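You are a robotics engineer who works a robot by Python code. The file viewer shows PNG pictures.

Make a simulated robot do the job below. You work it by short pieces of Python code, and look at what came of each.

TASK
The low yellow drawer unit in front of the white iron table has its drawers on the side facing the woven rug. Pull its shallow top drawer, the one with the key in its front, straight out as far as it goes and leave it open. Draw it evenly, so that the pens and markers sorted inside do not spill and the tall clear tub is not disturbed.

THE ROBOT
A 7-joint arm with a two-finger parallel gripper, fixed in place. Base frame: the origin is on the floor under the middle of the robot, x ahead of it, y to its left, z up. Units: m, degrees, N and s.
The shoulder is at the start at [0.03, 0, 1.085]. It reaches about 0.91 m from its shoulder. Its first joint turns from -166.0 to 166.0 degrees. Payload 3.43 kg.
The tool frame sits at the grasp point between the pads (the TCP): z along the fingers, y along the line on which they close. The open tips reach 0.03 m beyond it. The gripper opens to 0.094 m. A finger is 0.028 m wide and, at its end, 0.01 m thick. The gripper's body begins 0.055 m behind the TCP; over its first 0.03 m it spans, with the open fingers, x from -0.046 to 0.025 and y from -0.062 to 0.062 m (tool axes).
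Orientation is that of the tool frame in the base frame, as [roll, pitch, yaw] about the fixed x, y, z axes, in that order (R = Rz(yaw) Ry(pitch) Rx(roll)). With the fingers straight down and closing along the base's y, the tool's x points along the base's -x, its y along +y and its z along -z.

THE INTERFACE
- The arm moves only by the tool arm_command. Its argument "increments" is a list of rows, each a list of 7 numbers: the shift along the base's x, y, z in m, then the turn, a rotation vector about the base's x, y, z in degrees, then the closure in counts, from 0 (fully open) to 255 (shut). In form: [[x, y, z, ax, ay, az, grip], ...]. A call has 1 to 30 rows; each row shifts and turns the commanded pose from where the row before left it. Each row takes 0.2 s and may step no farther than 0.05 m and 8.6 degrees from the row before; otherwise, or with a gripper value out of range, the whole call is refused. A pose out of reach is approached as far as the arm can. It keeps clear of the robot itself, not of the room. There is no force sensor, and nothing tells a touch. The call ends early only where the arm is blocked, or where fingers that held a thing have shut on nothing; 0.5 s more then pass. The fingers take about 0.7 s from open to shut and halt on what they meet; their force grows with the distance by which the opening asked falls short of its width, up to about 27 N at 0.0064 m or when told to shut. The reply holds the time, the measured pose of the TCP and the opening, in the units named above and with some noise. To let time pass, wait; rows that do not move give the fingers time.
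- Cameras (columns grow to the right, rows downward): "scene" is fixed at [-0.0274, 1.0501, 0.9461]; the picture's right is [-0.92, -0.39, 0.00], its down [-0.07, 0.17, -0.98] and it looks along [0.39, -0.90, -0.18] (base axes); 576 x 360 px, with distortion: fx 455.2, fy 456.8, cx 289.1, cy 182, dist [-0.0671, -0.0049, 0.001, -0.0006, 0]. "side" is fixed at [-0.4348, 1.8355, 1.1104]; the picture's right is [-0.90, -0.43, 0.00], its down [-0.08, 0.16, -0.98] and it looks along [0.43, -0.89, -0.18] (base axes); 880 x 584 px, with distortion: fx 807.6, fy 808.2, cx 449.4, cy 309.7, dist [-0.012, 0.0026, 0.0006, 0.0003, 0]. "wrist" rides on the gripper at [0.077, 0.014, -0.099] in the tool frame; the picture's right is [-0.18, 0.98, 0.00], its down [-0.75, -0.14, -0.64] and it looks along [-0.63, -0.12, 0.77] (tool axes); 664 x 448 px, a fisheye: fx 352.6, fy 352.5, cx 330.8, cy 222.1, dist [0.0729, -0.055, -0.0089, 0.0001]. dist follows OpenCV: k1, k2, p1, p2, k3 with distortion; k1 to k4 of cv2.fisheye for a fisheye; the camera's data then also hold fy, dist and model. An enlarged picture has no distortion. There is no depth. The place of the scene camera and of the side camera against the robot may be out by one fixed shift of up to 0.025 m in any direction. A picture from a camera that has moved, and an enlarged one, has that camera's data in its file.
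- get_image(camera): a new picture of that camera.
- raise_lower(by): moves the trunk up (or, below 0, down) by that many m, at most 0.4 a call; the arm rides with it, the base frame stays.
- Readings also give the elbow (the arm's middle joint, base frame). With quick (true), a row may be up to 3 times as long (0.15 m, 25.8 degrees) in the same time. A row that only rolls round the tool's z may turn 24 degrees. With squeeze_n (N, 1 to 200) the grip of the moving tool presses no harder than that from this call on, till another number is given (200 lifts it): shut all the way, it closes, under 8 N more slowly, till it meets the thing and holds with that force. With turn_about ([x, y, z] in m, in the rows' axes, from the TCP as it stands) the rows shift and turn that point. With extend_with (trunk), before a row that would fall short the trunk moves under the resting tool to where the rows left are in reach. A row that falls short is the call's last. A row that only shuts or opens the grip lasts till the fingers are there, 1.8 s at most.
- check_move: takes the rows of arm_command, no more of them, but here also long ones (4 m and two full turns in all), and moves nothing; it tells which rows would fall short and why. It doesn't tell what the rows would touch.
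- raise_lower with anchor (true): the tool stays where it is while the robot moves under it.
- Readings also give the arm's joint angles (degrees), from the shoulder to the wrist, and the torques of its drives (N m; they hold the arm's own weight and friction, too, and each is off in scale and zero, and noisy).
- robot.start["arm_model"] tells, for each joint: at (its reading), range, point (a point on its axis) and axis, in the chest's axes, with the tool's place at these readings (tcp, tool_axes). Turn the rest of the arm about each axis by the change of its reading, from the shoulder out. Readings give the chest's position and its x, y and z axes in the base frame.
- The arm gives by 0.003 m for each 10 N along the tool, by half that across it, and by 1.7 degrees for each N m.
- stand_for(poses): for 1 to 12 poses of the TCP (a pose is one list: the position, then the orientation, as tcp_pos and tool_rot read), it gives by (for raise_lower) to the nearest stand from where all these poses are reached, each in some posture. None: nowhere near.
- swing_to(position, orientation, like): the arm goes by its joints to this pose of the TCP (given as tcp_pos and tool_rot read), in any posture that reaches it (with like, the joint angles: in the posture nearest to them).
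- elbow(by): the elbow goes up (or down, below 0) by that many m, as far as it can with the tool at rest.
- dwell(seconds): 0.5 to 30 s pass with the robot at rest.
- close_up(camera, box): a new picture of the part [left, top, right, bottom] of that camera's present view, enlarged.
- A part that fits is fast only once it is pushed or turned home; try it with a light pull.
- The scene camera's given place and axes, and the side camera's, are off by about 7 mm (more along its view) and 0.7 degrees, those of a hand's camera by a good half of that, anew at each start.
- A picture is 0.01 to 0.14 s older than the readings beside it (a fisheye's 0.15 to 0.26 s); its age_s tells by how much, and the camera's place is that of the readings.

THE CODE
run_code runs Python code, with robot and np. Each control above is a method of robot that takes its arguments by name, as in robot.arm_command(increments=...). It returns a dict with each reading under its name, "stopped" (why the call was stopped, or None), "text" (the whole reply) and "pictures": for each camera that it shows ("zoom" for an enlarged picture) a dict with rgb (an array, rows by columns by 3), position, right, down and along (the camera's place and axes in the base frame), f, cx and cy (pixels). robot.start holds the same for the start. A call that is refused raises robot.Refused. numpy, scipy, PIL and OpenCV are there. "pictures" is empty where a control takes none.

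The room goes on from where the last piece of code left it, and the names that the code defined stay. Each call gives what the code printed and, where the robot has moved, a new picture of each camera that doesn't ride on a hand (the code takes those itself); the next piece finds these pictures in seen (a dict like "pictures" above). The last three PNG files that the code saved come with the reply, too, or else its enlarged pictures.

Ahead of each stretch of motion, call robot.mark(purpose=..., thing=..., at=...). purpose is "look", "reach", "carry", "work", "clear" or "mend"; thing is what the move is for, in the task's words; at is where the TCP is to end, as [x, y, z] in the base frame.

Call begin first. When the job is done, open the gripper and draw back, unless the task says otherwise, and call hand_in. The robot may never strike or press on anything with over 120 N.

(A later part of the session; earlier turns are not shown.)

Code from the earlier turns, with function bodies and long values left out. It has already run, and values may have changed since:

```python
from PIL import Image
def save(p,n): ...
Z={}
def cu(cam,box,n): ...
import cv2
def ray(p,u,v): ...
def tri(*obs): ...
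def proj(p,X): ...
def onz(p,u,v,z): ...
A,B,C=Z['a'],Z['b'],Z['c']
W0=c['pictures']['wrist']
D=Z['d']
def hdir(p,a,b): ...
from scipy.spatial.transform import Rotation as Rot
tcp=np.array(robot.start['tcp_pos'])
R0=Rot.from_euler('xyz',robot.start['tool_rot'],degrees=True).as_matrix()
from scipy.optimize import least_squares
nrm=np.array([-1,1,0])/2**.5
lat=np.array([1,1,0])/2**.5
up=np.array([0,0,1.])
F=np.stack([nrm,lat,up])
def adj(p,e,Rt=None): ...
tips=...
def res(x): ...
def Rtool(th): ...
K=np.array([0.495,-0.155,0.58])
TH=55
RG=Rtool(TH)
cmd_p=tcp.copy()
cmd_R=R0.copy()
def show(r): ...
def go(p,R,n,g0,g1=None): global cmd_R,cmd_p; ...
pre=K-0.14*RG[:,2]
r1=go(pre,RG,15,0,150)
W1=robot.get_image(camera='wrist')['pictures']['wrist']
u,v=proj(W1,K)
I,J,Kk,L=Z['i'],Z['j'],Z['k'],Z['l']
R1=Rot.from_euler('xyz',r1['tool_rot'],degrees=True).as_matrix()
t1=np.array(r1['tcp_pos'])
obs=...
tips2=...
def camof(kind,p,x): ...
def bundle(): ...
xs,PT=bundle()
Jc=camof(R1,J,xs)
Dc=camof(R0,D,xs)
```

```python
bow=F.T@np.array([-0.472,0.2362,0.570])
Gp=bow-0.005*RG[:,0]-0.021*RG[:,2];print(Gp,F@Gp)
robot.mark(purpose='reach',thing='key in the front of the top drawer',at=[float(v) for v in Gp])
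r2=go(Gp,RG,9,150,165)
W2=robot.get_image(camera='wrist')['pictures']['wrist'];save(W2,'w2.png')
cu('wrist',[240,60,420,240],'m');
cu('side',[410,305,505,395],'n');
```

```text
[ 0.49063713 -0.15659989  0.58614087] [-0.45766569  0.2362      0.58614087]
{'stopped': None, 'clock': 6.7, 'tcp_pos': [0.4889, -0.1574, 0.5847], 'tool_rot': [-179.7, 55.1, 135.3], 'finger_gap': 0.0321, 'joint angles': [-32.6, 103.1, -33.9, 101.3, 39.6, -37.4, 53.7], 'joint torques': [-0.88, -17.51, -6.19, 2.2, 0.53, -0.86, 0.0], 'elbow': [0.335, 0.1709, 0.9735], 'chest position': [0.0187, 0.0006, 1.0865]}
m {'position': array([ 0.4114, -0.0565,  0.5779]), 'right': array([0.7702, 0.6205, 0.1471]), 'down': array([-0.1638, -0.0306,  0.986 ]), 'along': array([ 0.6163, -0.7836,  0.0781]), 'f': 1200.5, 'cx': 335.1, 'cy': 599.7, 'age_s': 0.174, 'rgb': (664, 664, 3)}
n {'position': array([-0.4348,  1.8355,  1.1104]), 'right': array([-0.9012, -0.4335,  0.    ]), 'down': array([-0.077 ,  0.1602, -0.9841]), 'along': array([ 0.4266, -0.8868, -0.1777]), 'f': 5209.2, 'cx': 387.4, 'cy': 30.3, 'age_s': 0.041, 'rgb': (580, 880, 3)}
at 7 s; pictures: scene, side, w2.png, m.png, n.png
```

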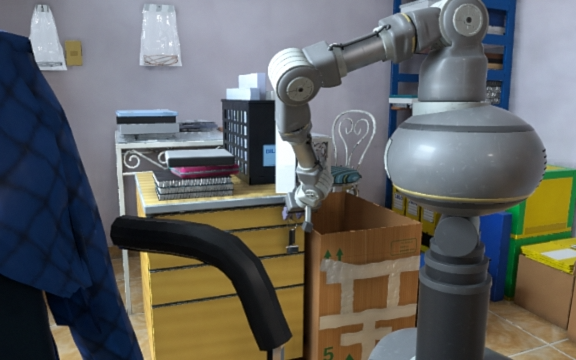

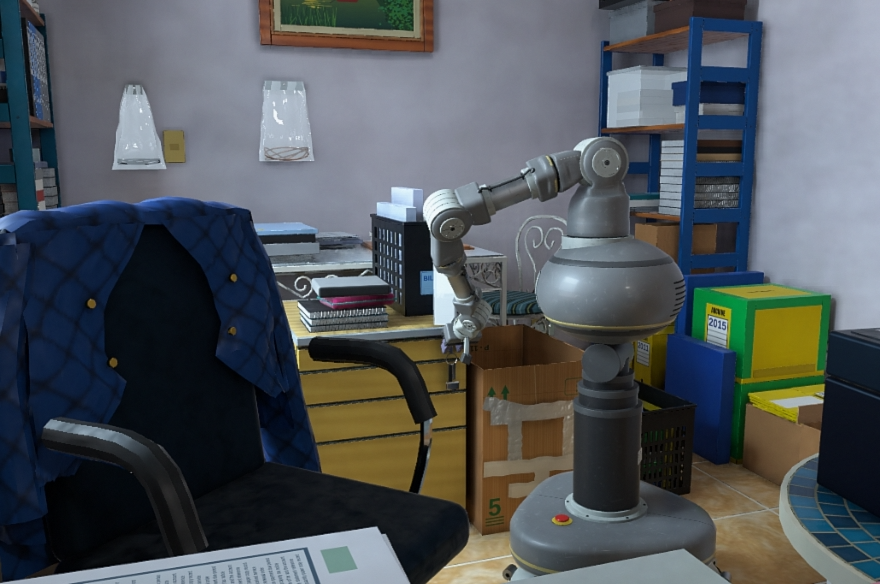

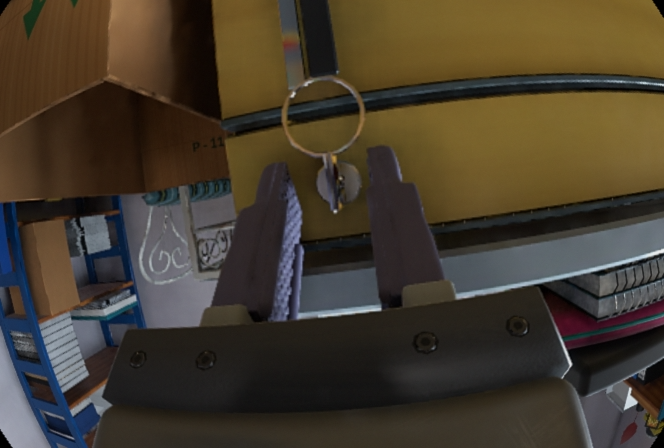

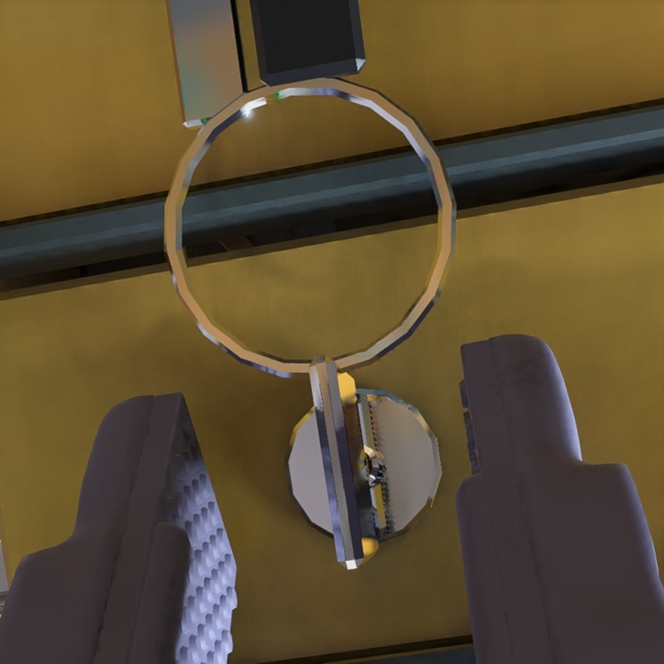

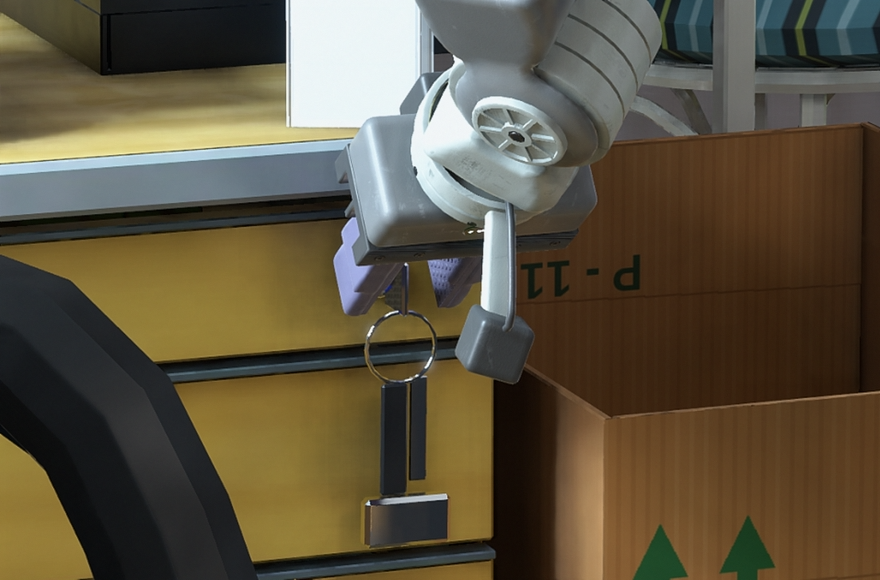

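```python
M=Z['m'];R2=Rot.from_euler('xyz',r2['tool_rot'],degrees=True).as_matrix(); t2=np.array(r2['tcp_pos'])
obs['lock'].append((R2,M,(364,465)));obs['keytop_end'].append((R2,M,(351,564)));obs['keybot_end'].append((R2,M,(321,358)));obs['ringc'].append((R2,M,(310,227)))
tips2+=[(R2,M,t2,R2,(.014,.016,.03),(461,345)),(R2,M,t2,R2,(.014,-.016,.03),(181,393)),(R2,M,t2,R2,(-.014,-.016,.03),(236,575))]
xs,PT=bundle()
for k in('lock','keytop_end','keybot_end','keytop_in'):print(k,(R2.T@(PT[k]-t2)).round(4))
print('ringtop',(R2.T@(PT['ringc']+[0,0,.0165]-t2)).round(4))
```

```text
16.675746101974056 [-0.0009  0.0127 -0.0087  0.0093  0.0095  0.0089 -0.0086 -0.0019 -0.0034
  0.0093  0.0057 -0.0051  0.0037 -0.0012  0.0002 -0.0042  0.0028  0.0052
 -0.0033 -0.0004]
lock [ 0.5175 -0.1828  0.5694] [-0.4951  0.2367  0.5694] [-0.4984  0.2386  0.5727]
keytop_end [ 0.4929 -0.1587  0.5811] [-0.4607  0.2363  0.5811] [-0.4639  0.2387  0.5843]
keybot_end [ 0.493  -0.1586  0.5584] [-0.4607  0.2365  0.5584] [-0.4648  0.2385  0.5613]
keytop_in [ 0.5059 -0.1714  0.5827] [-0.4789  0.2366  0.5827] [-0.4837  0.2396  0.5852]
ringc [ 0.4971 -0.162   0.5431] [-0.4661  0.237   0.5431] [-0.4712  0.2387  0.5455]
drawer1 TR [ 0.4785 -0.2206  0.5961] [-0.4943  0.1824  0.5961] [-0.4974  0.1853  0.6   ]
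drawer1 BR [ 0.4802 -0.2222  0.5374] [-0.4966  0.1824  0.5374] [-0.5004  0.1852  0.5408]
drawer2 TR [ 0.4786 -0.2204  0.5284] [-0.4942  0.1826  0.5284] [-0.496   0.186   0.5328]
drawer3 TR [ 0.4788 -0.2202  0.4328] [-0.4942  0.1828  0.4328] 
boxcorner [ 0.4203 -0.213   0.5077] [-0.4478  0.1466  0.5077] [-0.4465  0.1515  0.515 ]
tubR [ 0.5064 -0.202   0.6324] [-0.5009  0.2153  0.6324] [-0.504   0.2186  0.6359]
lock [-0.0093  0.0023  0.04  ]
keytop_end [0.0008 0.0019 0.0051]
keybot_end [0.0194 0.0022 0.0181]
keytop_in [-0.0109  0.0021  0.0191]
ringtop [0.0154 0.0026 0.0218]
at 7 s; pictures: none, as the robot has not moved
```

```python
Gp2=Gp-0.002*nrm+0.001*lat+0.001*up
robot.mark(purpose='reach',thing='key in the front of the top drawer',at=[float(v) for v in Gp2])
d=Gp2-cmd_p
r3=robot.arm_command(increments=[[*map(float,d),0,0,0,205],[0,0,0,0,0,0,255]]);cmd_p=Gp2.copy();show(r3)
def lag(r):return (F@(np.array(r['tcp_pos'])-cmd_p)).round(4)
print(lag(r3),r3['text'])
cu('wrist',[240,60,420,240],'o')
if r3['stopped'] is None and r3['finger_gap']<0.008:
    robot.mark(purpose='work',thing='shallow top drawer',at=[float(v) for v in Gp2+0.02*nrm])
    r4=go(Gp2+0.02*nrm,RG,5,255);print(lag(r4))
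    cu('wrist',[240,60,420,240],'p')
    cu('side',[410,305,505,395],'q');
```

```text
{'stopped': None, 'clock': 7.8, 'tcp_pos': [0.4917, -0.1574, 0.5852], 'tool_rot': [-179.9, 55.0, 135.0], 'finger_gap': 0.0028, 'joint angles': [-32.3, 102.8, -34.0, 101.2, 39.1, -37.4, 53.7], 'joint torques': [0.21, -16.37, -6.37, 3.56, 0.72, -0.33, -0.05], 'elbow': [0.3342, 0.169, 0.9722], 'chest position': [0.0189, 0.0007, 1.0865]}
[ 0.0007 -0.0008 -0.0019] clock: 7.8
tcp_pos: [0.4917, -0.1574, 0.5852]
tool_rot: [-179.9, 55.0, 135.0]
finger_gap: 0.0028
joint angles: [-32.3, 102.8, -34.0, 101.2, 39.1, -37.4, 53.7]
joint torques: [0.21, -16.37, -6.37, 3.56, 0.72, -0.33, -0.05]
elbow: [0.3342, 0.169, 0.9722]
joints allow a turn about the tool's z of: [230.0, -260.0]
trunk travel left (down, up): [-0.094, 0.496]
chest position: [0.0189, 0.0007, 1.0865]
chest axes: [[0.9998, 0.0001, -0.0174], [-0.0001, 1.0, -0.0001], [0.0174, 0.0001, 0.9998]]
o {'position': array([ 0.412 , -0.058 ,  0.5795]), 'right': array([0.77  , 0.6205, 0.1489]), 'down': array([-0.1648, -0.0321,  0.9859]), 'along': array([ 0.6164, -0.7836,  0.0776]), 'f': 1200.5, 'cx': 335.1, 'cy': 599.7, 'age_s': 0.177, 'rgb': (664, 664, 3)}
{'stopped': None, 'clock': 9.4, 'tcp_pos': [0.4785, -0.144, 0.5858], 'tool_rot': [-179.9, 55.0, 135.1], 'finger_gap': 0.0028, 'joint angles': [-34.7, 102.6, -32.5, 103.4, 41.1, -38.4, 53.8], 'joint torques': [-1.77, -16.3, -4.97, 2.86, 0.46, -0.56, -0.05], 'elbow': [0.3307, 0.1818, 0.9747], 'chest position': [0.0188, 0.0005, 1.0865]}
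[-0.0005 -0.0007 -0.0013]
p {'position': array([ 0.3994, -0.044 ,  0.5776]), 'right': array([0.7697, 0.6207, 0.1492]), 'down': array([-0.1651, -0.0324,  0.9857]), 'along': array([ 0.6168, -0.7833,  0.0775]), 'f': 1200.5, 'cx': 335.1, 'cy': 599.7, 'age_s': 0.165, 'rgb': (664, 664, 3)}
q {'position': array([-0.4348,  1.8355,  1.1104]), 'right': array([-0.9012, -0.4335,  0.    ]), 'down': array([-0.077 ,  0.1602, -0.9841]), 'along': array([ 0.4266, -0.8868, -0.1777]), 'f': 5209.2, 'cx': 387.4, 'cy': 30.3, 'age_s': 0.031, 'rgb': (580, 880, 3)}
at 9 s; pictures: scene, side, o.png, p.png, q.png
```

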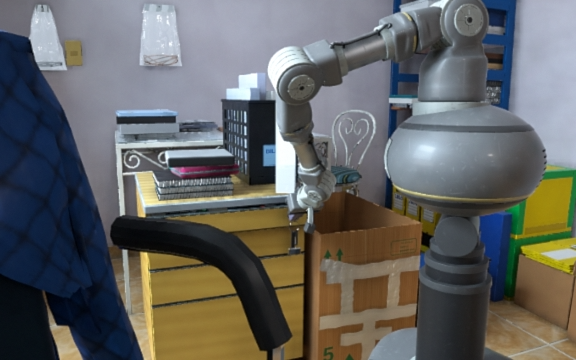

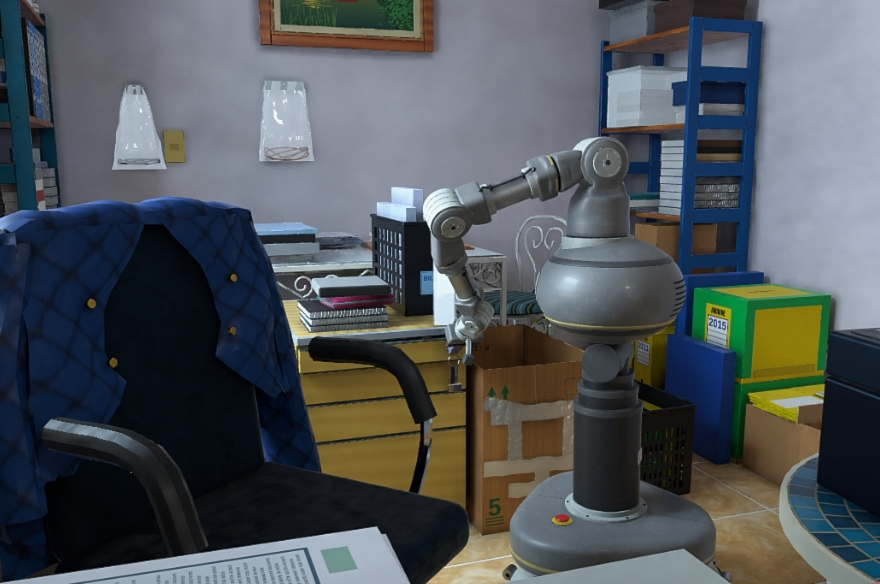

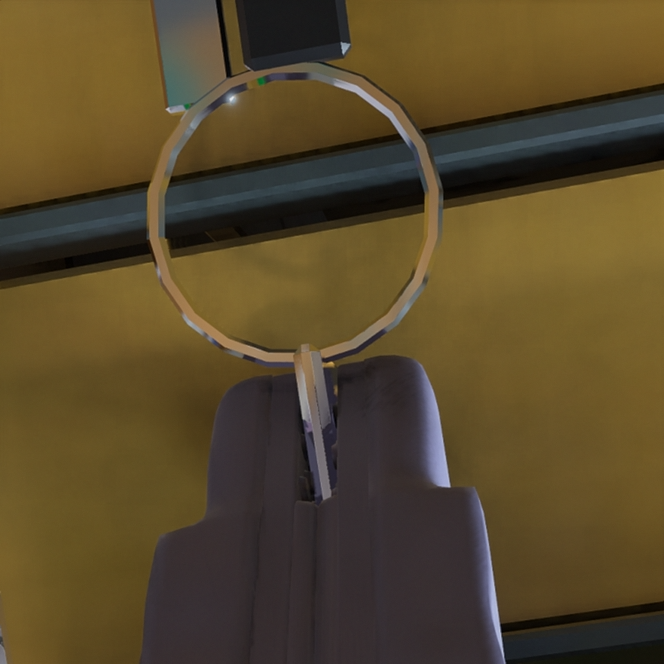

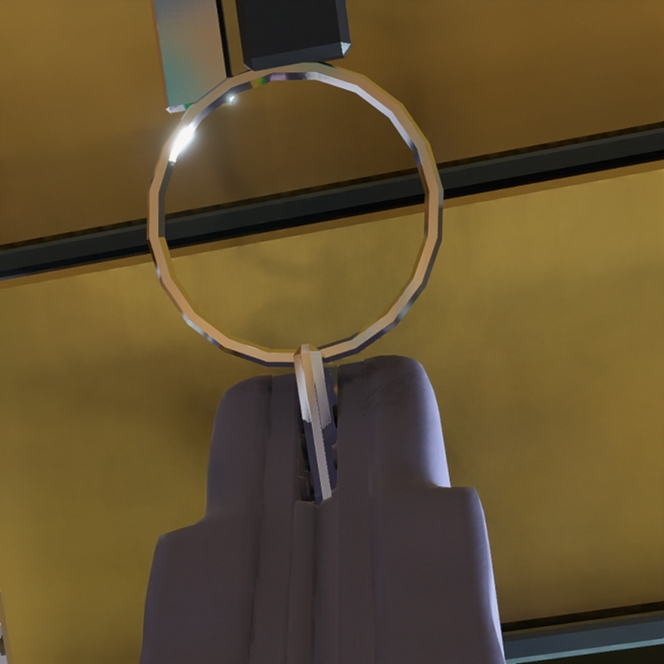

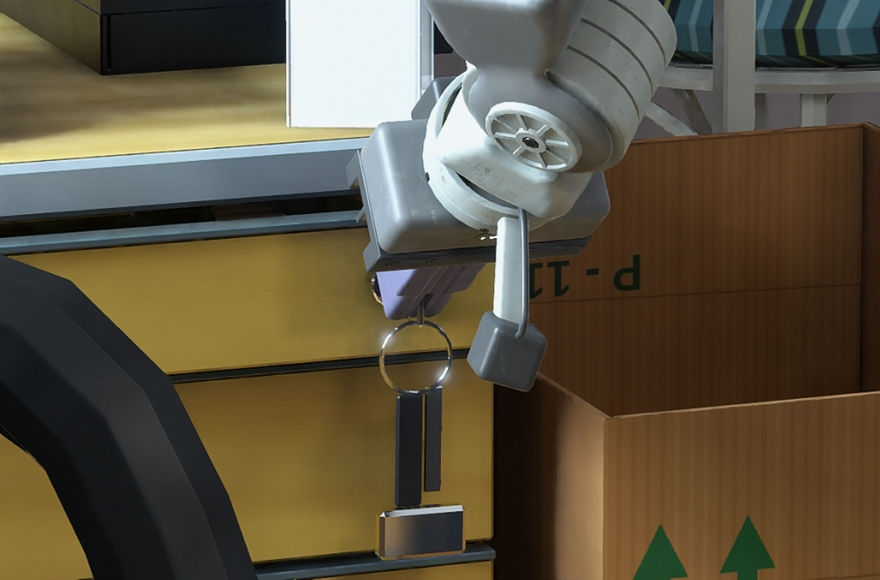

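```python
def pull(d,v=0.05,side=0.0):
    global cmd_p
    n=max(3,int(np.ceil(d/(v*.2)))+2)
    w=np.ones(n);w[0]=w[-1]=1/3
    if n>4:w[1]=w[-2]=2/3
    w/=w.sum();dp=nrm*d+lat*side
    r=robot.arm_command(increments=[[*map(float,dp*k),0,0,0,255] for k in w]);cmd_p=cmd_p+dp
    print('out',round(float((cmd_p-Gp2)@nrm),4),'lag',lag(r));show(r);return r
robot.mark(purpose='work',thing='shallow top drawer',at=[float(v) for v in Gp2+0.20*nrm])
r5=pull(0.18)
cu('wrist',[240,60,420,240],'p')
cu('scene',[130,160,370,310],'q');cu('side',[290,290,560,460],'r');
```

```text
out 0.2 lag [ 0.0027 -0.0007 -0.0009]
{'stopped': None, 'clock': 13.7, 'tcp_pos': [0.3489, -0.0145, 0.5862], 'tool_rot': [180.0, 55.3, 135.0], 'finger_gap': 0.0028, 'joint angles': [-57.0, 100.0, -16.5, 115.7, 65.4, -42.4, 50.4], 'joint torques': [-1.18, -16.1, -2.61, 4.62, 0.44, -0.69, 0.03], 'elbow': [0.2287, 0.2895, 0.9874], 'chest position': [0.0176, -0.0007, 1.0875]}
p {'position': array([0.2698, 0.085 , 0.5795]), 'right': array([0.769 , 0.621 , 0.1513]), 'down': array([-0.1689, -0.0309,  0.9852]), 'along': array([ 0.6166, -0.7831,  0.0812]), 'f': 1200.5, 'cx': 335.1, 'cy': 599.7, 'age_s': 0.192, 'rgb': (664, 664, 3)}
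q {'position': array([-0.0274,  1.0501,  0.9461]), 'right': array([-0.9196, -0.3928,  0.    ]), 'down': array([-0.0711,  0.1665, -0.9835]), 'along': array([ 0.3863, -0.9044, -0.181 ]), 'f': 1078.2, 'cx': 382.3, 'cy': 52.5, 'age_s': 0.052, 'rgb': (358, 576, 3)}
r {'position': array([-0.4348,  1.8355,  1.1104]), 'right': array([-0.9012, -0.4335,  0.    ]), 'down': array([-0.077 ,  0.1602, -0.9841]), 'along': array([ 0.4266, -0.8868, -0.1777]), 'f': 2630.8, 'cx': 519.6, 'cy': 77.3, 'age_s': 0.026, 'rgb': (580, 880, 3)}
at 14 s; pictures: scene, side, p.png, q.png, r.png
```

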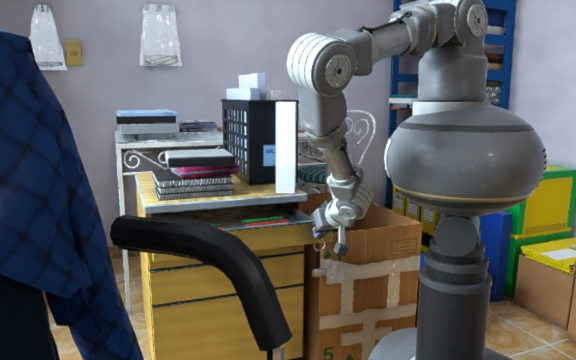

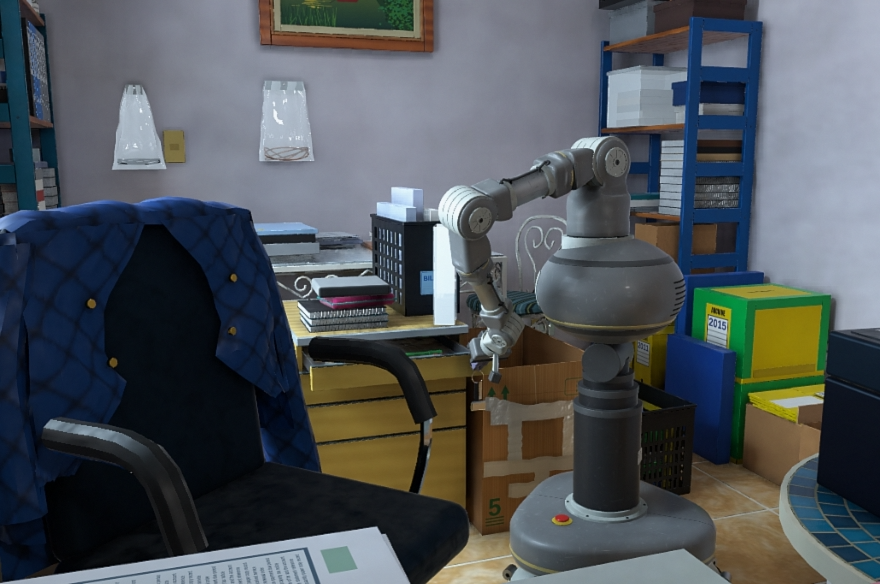

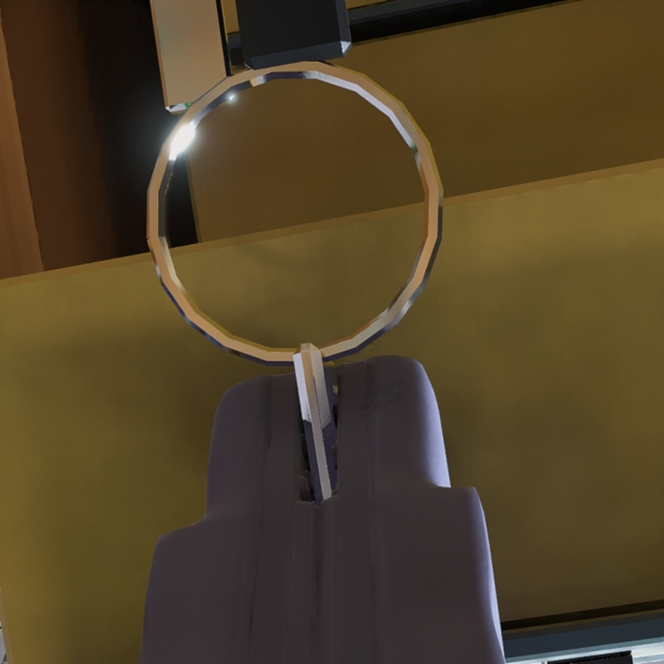

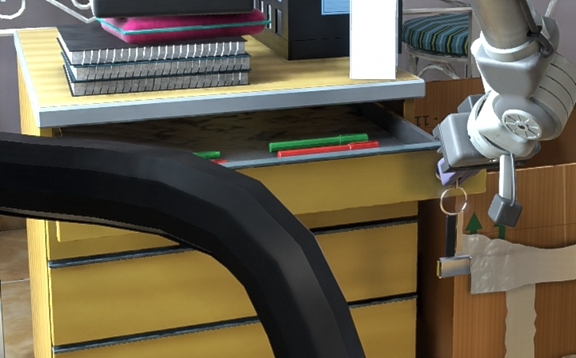

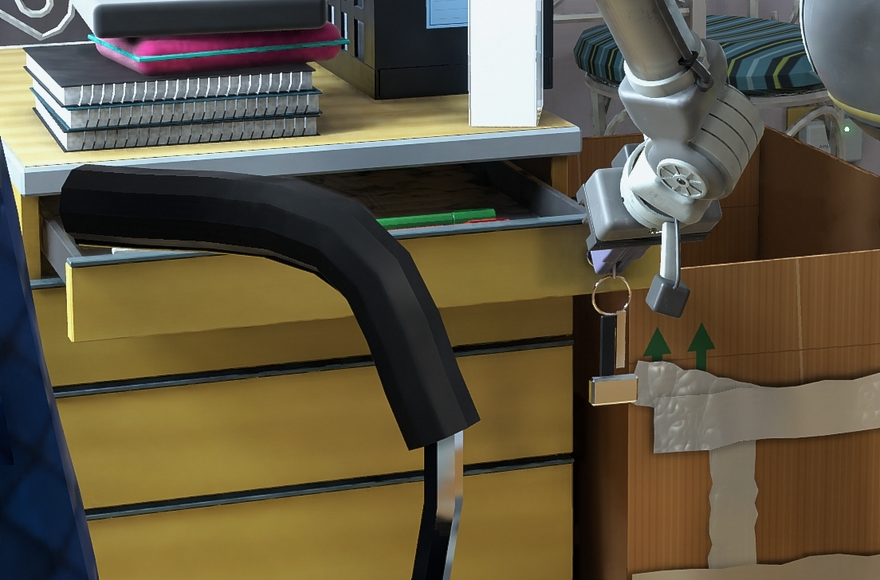

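```python
print(robot.check_move(increments=[[*map(float,nrm*0.012),0,0,0,255]]*28)['text'])
Sc=adj(seen['scene'],xs[:6]);Sd=adj(seen['side'],xs[6:12])
for p,uvs in((Sc,[(385,158),(546,158),(395,187),(420,205)]),(Sd,[(537,288),(683,288),(544,316),(560,335)])):
    for uv in uvs:
        o,d=ray(p,*uv);t=-(o[:2]@d[:2])/(d[:2]@d[:2]);X=o+t*d;print(uv,X.round(3),np.linalg.norm(X[:2]).round(3))
Rz=adj(Z['r'],xs[6:12])
for uv in[(765,140),(750,105),(740,175)]:
    o,d=ray(Rz,*uv);t=(-0.257+0.168-o@nrm)/(d@nrm);print(F@(o+t*d))
W3=robot.get_image(camera='wrist')['pictures']['wrist'];save(W3,'w3.png')
```

```text
every row is in reach
(385, 158) [0.182 0.037 0.793] 0.185
(546, 158) [-0.15   0.017  0.812] 0.151
(395, 187) [0.157 0.028 0.726] 0.16
(420, 205) [0.1   0.012 0.686] 0.101
(537, 288) [0.172 0.059 0.801] 0.182
(683, 288) [-0.148 -0.024  0.811] 0.15
(544, 316) [0.155 0.052 0.734] 0.164
(560, 335) [0.119 0.037 0.689] 0.125
[-0.089       0.18831899  0.70258382]
[-0.089       0.20076093  0.72934416]
[-0.089       0.20771552  0.67800323]
at 14 s; pictures: scene, side, w3.png
```

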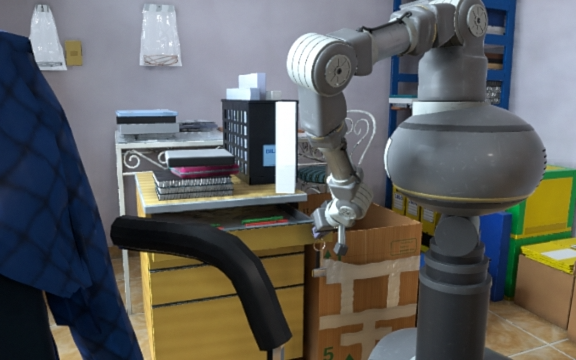

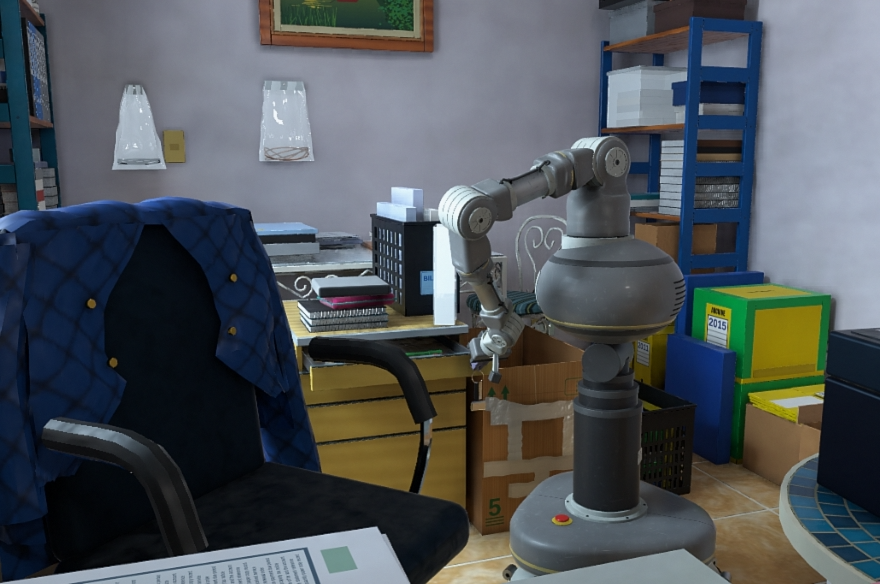

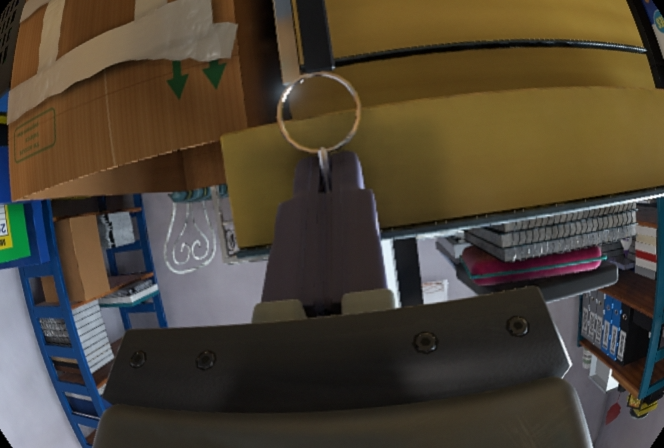

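```python
def grad(p):
    g=cv2.GaussianBlur(cv2.cvtColor(p['rgb'],cv2.COLOR_RGB2GRAY).astype(np.float32),(0,0),1.2)
    return np.minimum(np.hypot(cv2.Sobel(g,cv2.CV_32F,1,0),cv2.Sobel(g,cv2.CV_32F,0,1)),30)
ref=grad(Z['p'])
def slip():
    p=robot.close_up(camera='wrist',box=[240,60,420,240])['pictures']['zoom'];save(p,'p.png')
    m=cv2.matchTemplate(grad(p)[215:395,110:330],ref[255:355,150:270],cv2.TM_CCOEFF_NORMED)
    _,v,_,l=cv2.minMaxLoc(m);return l[0]-40,l[1]-40,round(v,2)
robot.mark(purpose='work',thing='shallow top drawer',at=[float(v) for v in Gp2+0.40*nrm])
for i in range(8):
    r=pull(0.025,v=0.065);sl=slip();print('slip',sl)
    lg=lag(r)
    if r['stopped'] or lg[0]<-0.0035 or abs(lg[1])>0.004 or np.hypot(sl[0],sl[1])>3 or r['finger_gap']<0.001:break
cu('scene',[130,160,410,335],'q');cu('side',[290,290,590,480],'r');
```

```text
out 0.225 lag [ 0.0019 -0.001  -0.001 ]
{'stopped': None, 'clock': 14.9, 'tcp_pos': [0.3316, 0.0024, 0.5861], 'tool_rot': [180.0, 55.4, 135.0], 'finger_gap': 0.0028, 'joint angles': [-59.7, 99.3, -14.0, 116.1, 69.7, -42.9, 48.6], 'joint torques': [-1.5, -15.36, -1.45, 3.74, 0.49, -0.4, -0.05], 'elbow': [0.2138, 0.2999, 0.9908], 'chest position': [0.0174, -0.0007, 1.0876]}
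slip (0, 0, 0.97)
out 0.25 lag [ 0.0012 -0.0007 -0.0017]
{'stopped': None, 'clock': 16.1, 'tcp_pos': [0.3146, 0.0198, 0.5854], 'tool_rot': [180.0, 55.3, 135.0], 'finger_gap': 0.0028, 'joint angles': [-62.8, 98.5, -11.9, 116.6, 73.9, -42.8, 47.3], 'joint torques': [-1.32, -14.78, -1.37, 5.42, 0.97, -0.45, -0.05], 'elbow': [0.199, 0.311, 0.9941], 'chest position': [0.0181, -0.0001, 1.0848]}
slip (0, -1, 0.94)
out 0.275 lag [ 0.0005 -0.001  -0.0013]
{'stopped': None, 'clock': 17.2, 'tcp_pos': [0.2973, 0.0368, 0.5858], 'tool_rot': [180.0, 55.3, 135.0], 'finger_gap': 0.0028, 'joint angles': [-64.9, 97.7, -9.3, 116.6, 78.2, -43.6, 45.0], 'joint torques': [-1.61, -15.51, -1.14, 4.85, 1.0, -0.81, -0.13], 'elbow': [0.1867, 0.3228, 0.9988], 'chest position': [0.0181, -0.0002, 1.0848]}
slip (0, -1, 0.91)
out 0.3 lag [ 0.0008 -0.0012 -0.0008]
{'stopped': None, 'clock': 18.4, 'tcp_pos': [0.2792, 0.0546, 0.5863], 'tool_rot': [180.0, 55.3, 135.0], 'finger_gap': 0.0028, 'joint angles': [-66.8, 96.8, -6.5, 116.2, 82.7, -44.9, 42.7], 'joint torques': [-1.06, -15.35, -0.23, 5.88, 0.8, -0.37, -0.01], 'elbow': [0.1749, 0.3284, 1.0052], 'chest position': [0.0181, 0.0, 1.0848]}
slip (0, -2, 0.88)
out 0.325 lag [ 0.0013 -0.0009 -0.0013]
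{'stopped': None, 'clock': 19.6, 'tcp_pos': [0.2614, 0.0728, 0.5858], 'tool_rot': [179.9, 55.4, 134.9], 'finger_gap': 0.0028, 'joint angles': [-68.5, 96.1, -3.7, 115.4, 87.1, -46.5, 40.2], 'joint torques': [-1.34, -14.21, 1.31, 4.57, 0.73, 0.11, -0.04], 'elbow': [0.1627, 0.3307, 1.0075], 'chest position': [0.018, 0.0, 1.0848]}
slip (0, -1, 0.88)
out 0.35 lag [-0.0007 -0.0017 -0.0016]
{'stopped': None, 'clock': 20.7, 'tcp_pos': [0.2446, 0.0885, 0.5855], 'tool_rot': [-180.0, 55.4, 134.9], 'finger_gap': 0.0028, 'joint angles': [-69.9, 95.4, -0.9, 114.5, 91.1, -48.3, 37.7], 'joint torques': [-1.18, -15.42, 1.11, 5.23, 1.15, -0.47, -0.08], 'elbow': [0.155, 0.3346, 1.0144], 'chest position': [0.0181, 0.0, 1.0847]}
slip (0, -1, 0.88)
out 0.375 lag [-0.0063  0.0001 -0.0014]
{'stopped': None, 'clock': 22.0, 'tcp_pos': [0.2321, 0.1035, 0.5857], 'tool_rot': [179.8, 56.0, 134.8], 'finger_gap': 0.0031, 'joint angles': [-71.0, 95.2, 1.3, 113.1, 94.7, -50.4, 35.6], 'joint torques': [-4.41, -18.37, 9.69, 1.01, -0.15, 1.74, -0.13], 'elbow': [0.1473, 0.3393, 1.0142], 'chest position': [0.0184, 0.0001, 1.0866]}
slip (9, 7, 0.86)
q {'position': array([-0.0274,  1.0501,  0.9461]), 'right': array([-0.9196, -0.3928,  0.    ]), 'down': array([-0.0711,  0.1665, -0.9835]), 'along': array([ 0.3863, -0.9044, -0.181 ]), 'f': 922.2, 'cx': 327.4, 'cy': 44.9, 'age_s': 0.047, 'rgb': (358, 576, 3)}
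r {'position': array([-0.4348,  1.8355,  1.1104]), 'right': array([-0.9012, -0.4335,  0.    ]), 'down': array([-0.077 ,  0.1602, -0.9841]), 'along': array([ 0.4266, -0.8868, -0.1777]), 'f': 2367.4, 'cx': 467.6, 'cy': 69.3, 'age_s': 0.055, 'rgb': (580, 880, 3)}
at 22 s; pictures: scene, side, p.png, q.png, r.png
```

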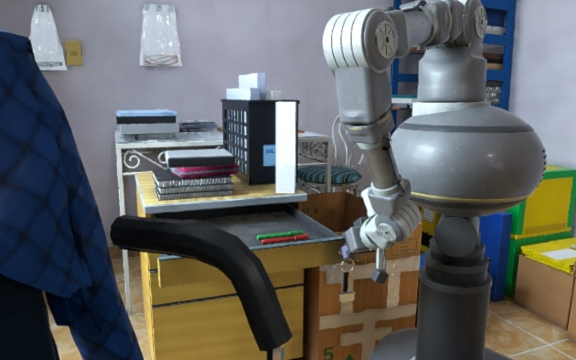

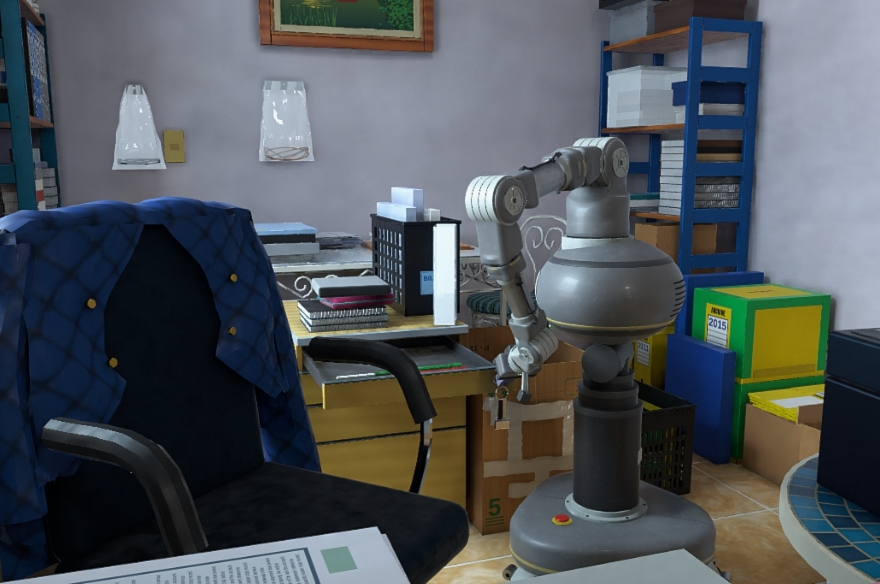

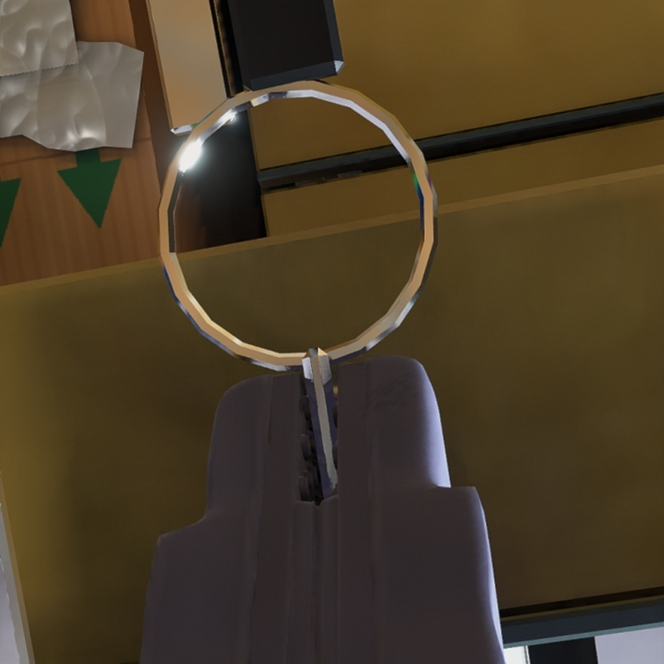

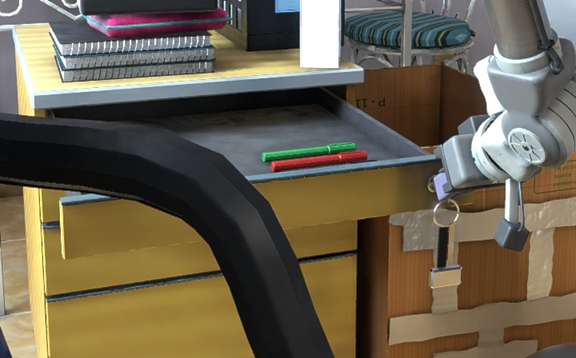

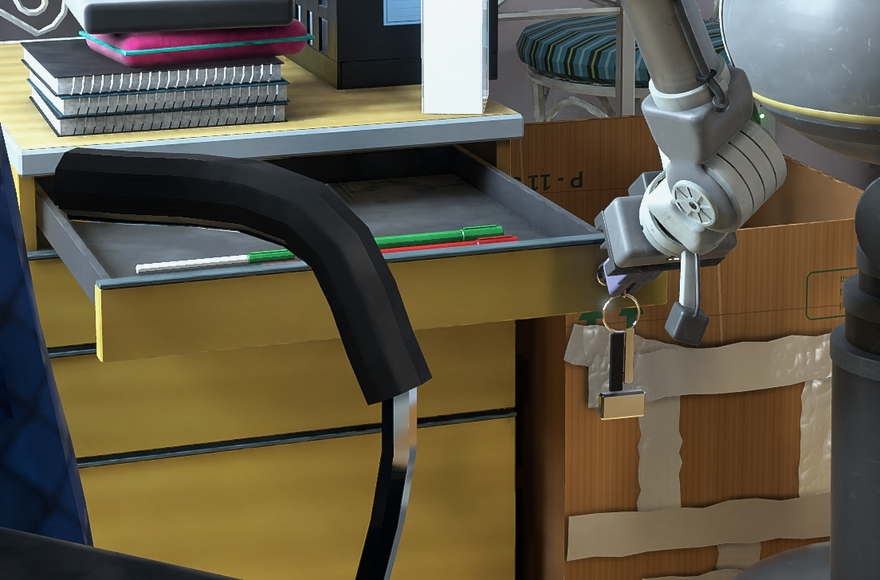

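```python
im=W0['rgb'].copy();Wc=adj(W0,xs[12:18],R0)
for z in(0.537,0.598):
    cs=[(-0.497,0.183),(-0.135,0.183),(-0.135,0.655),(-0.497,0.655)]
    for a_,b_ in zip(cs,cs[1:]):
        for t in np.linspace(0,1,60):
            X=F.T@np.array([*(np.array(a_)*(1-t)+np.array(b_)*t),z]);u,v=proj(Wc,X);cv2.circle(im,(int(u),int(v)),1,(255,0,0),-1)
Image.fromarray(im).save('ov.png')
cu('scene',[135,190,335,300],'q');cu('side',[440,320,640,450],'r');
Q=adj(Z['q'],xs[:6])
am=robot.start['arm_model']
def jac(q):
    P=np.array(am['point']);Ax=np.array(am['axis']);T=np.array(am['tcp'])
    for i in range(7):
        Rr=Rot.from_rotvec(Ax[i]*np.radians(q[i]-am['at'][i])).as_matrix();o=P[i].copy()
        P[i+1:]=(P[i+1:]-o)@Rr.T+o;Ax[i+1:]=Ax[i+1:]@Rr.T;T=Rr@(T-o)+o
    return np.cross(Ax,T-P)
dt=np.array(r['joint torques'])-np.array([-1.18,-15.0,1.6,5.2,1.0,-0.3,-0.08])
print('force n,lat,up',F@np.linalg.lstsq(jac(r['joint angles']),dt,rcond=None)[0])
```

```text
q {'position': array([-0.0274,  1.0501,  0.9461]), 'right': array([-0.9196, -0.3928,  0.    ]), 'down': array([-0.0711,  0.1665, -0.9835]), 'along': array([ 0.3863, -0.9044, -0.181 ]), 'f': 1297.4, 'cx': 444.3, 'cy': -1.8, 'age_s': 0.047, 'rgb': (358, 576, 3)}
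r {'position': array([-0.4348,  1.8355,  1.1104]), 'right': array([-0.9012, -0.4335,  0.    ]), 'down': array([-0.077 ,  0.1602, -0.9841]), 'along': array([ 0.4266, -0.8868, -0.1777]), 'f': 3551.2, 'cx': 41.3, 'cy': -40.8, 'age_s': 0.055, 'rgb': (580, 880, 3)}
force n,lat,up [17.39347332  0.2764246  -4.10492439]
at 22 s; pictures: ov.png, q.png, r.png
```

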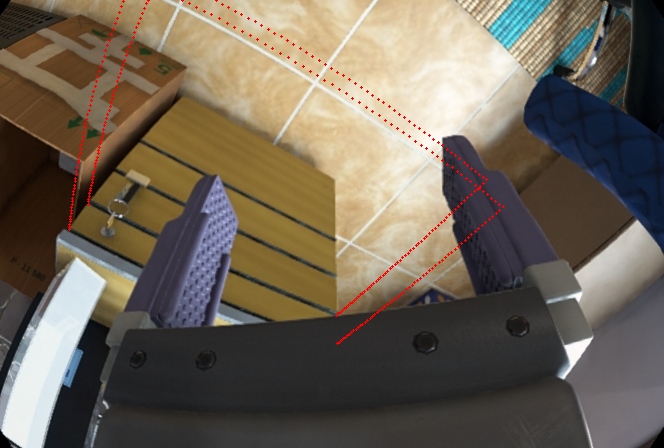

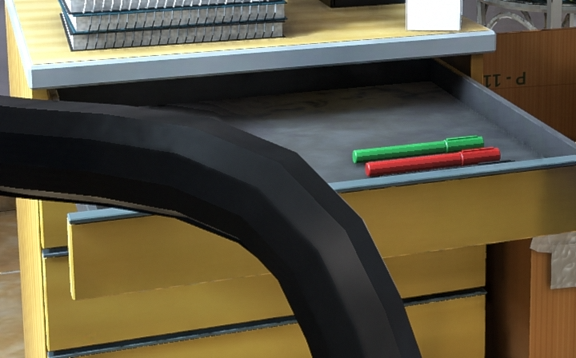

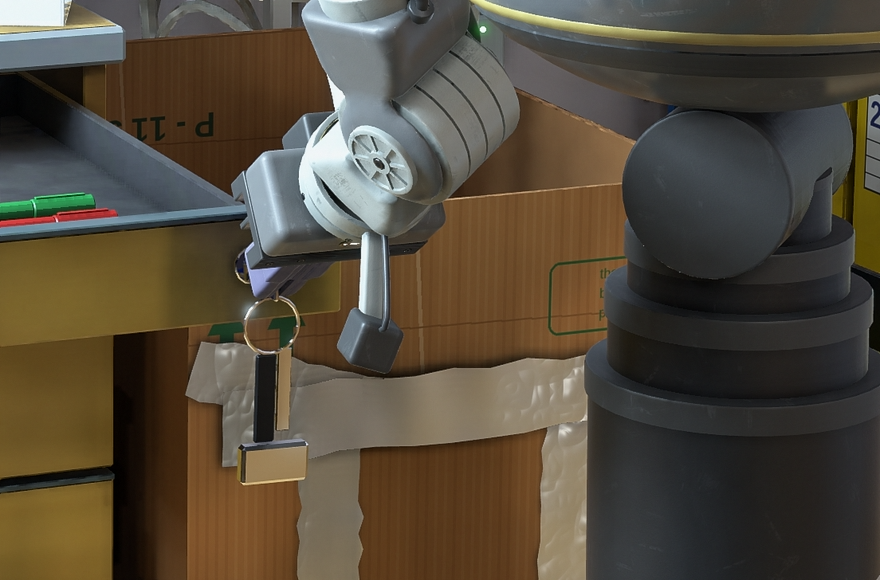

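```python
o,d=ray(Q,432,82);print('back corner',F@(o+d*(0.21-o@lat)/(d@lat)))
before=Z['q']
back=-RG[:,2]
rows=[[0,0,0,0,0,0,170]]
for b_,l_,g in[(.006,0,140),(.012,0,100),(.018,.002,60),(.02,.010,20),(.02,.016,0),(.014,.014,0),(.006,.008,0)]:
    rows.append([*map(float,back*b_+lat*l_),0,0,0,g])
end=cmd_p+np.sum(np.array(rows)[:,:3],0)
ck=robot.check_move(increments=rows)['text'];print(ck)
if 'every row is in reach' in ck:
    robot.mark(purpose='clear',thing='shallow top drawer',at=[float(v) for v in end])
    r6=robot.arm_command(increments=rows);cmd_p=end;show(r6)
    cu('scene',[135,190,335,300],'q');cu('side',[280,210,590,450],'r')
    m=cv2.matchTemplate(grad(Z['q'])[185:325,45:135],grad(before)[200:310,60:120],cv2.TM_CCOEFF_NORMED);print('drawer shift px',np.array(cv2.minMaxLoc(m)[3])-15)
    save(robot.get_image(camera='wrist')['pictures']['wrist'],'w4.png')
    t=robot.close_up(camera='side',box=[390,310,490,400])['pictures']['zoom']
    m=cv2.matchTemplate(grad(t)[0:130,370:580],grad(B)[15:115,385:565],cv2.TM_CCOEFF_NORMED);print('tub shift px',np.array(cv2.minMaxLoc(m)[3])-15)
```

```text
back corner [-0.59596741  0.21        0.54987186]
every row is in reach
{'stopped': None, 'clock': 24.9, 'tcp_pos': [0.203, 0.1982, 0.642], 'tool_rot': [179.9, 55.0, 135.0], 'finger_gap': 0.094, 'joint angles': [-71.6, 83.5, 9.5, 111.7, 106.9, -58.7, 21.7], 'joint torques': [-1.2, -18.32, 1.03, 0.88, 0.41, -1.27, 0.0], 'elbow': [0.1401, 0.3519, 1.0883], 'chest position': [0.019, -0.0005, 1.0861]}
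q {'position': array([-0.0274,  1.0501,  0.9461]), 'right': array([-0.9196, -0.3928,  0.    ]), 'down': array([-0.0711,  0.1665, -0.9835]), 'along': array([ 0.3863, -0.9044, -0.181 ]), 'f': 1297.4, 'cx': 444.3, 'cy': -1.8, 'age_s': 0.054, 'rgb': (358, 576, 3)}
r {'position': array([-0.4348,  1.8355,  1.1104]), 'right': array([-0.9012, -0.4335,  0.    ]), 'down': array([-0.077 ,  0.1602, -0.9841]), 'along': array([ 0.4266, -0.8868, -0.1777]), 'f': 1952.5, 'cx': 474.9, 'cy': 241.0, 'age_s': 0.028, 'rgb': (580, 880, 3)}
drawer shift px [0 0]
tub shift px [0 0]
at 25 s; pictures: scene, side, q.png, r.png, w4.png
```

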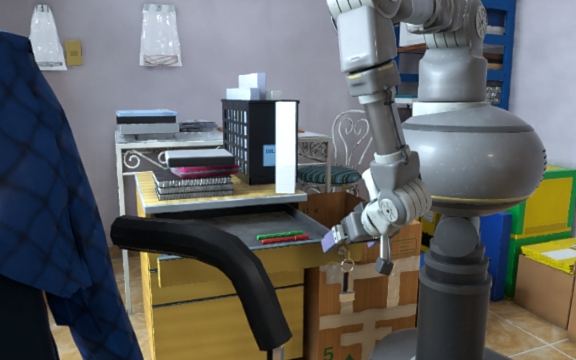

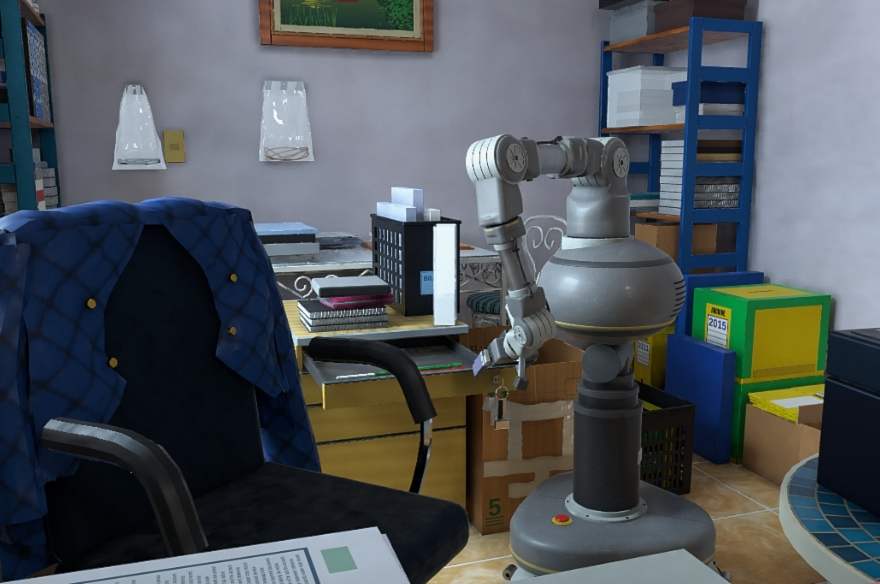

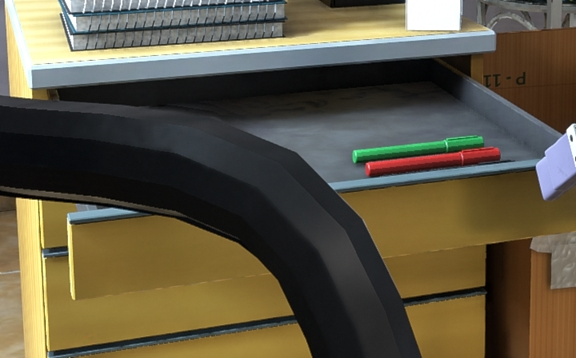

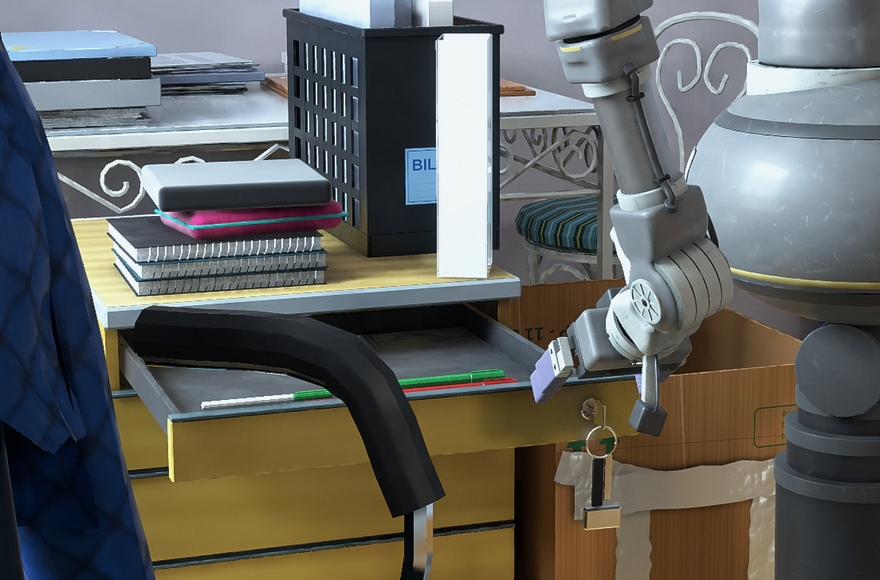

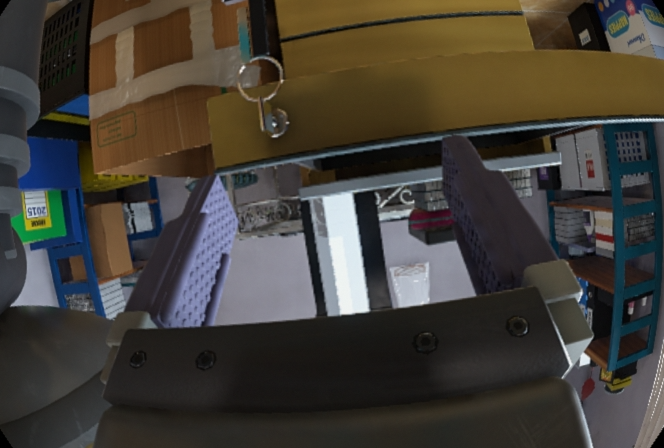

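Request:
hand_in()

```text
Handed in.
```

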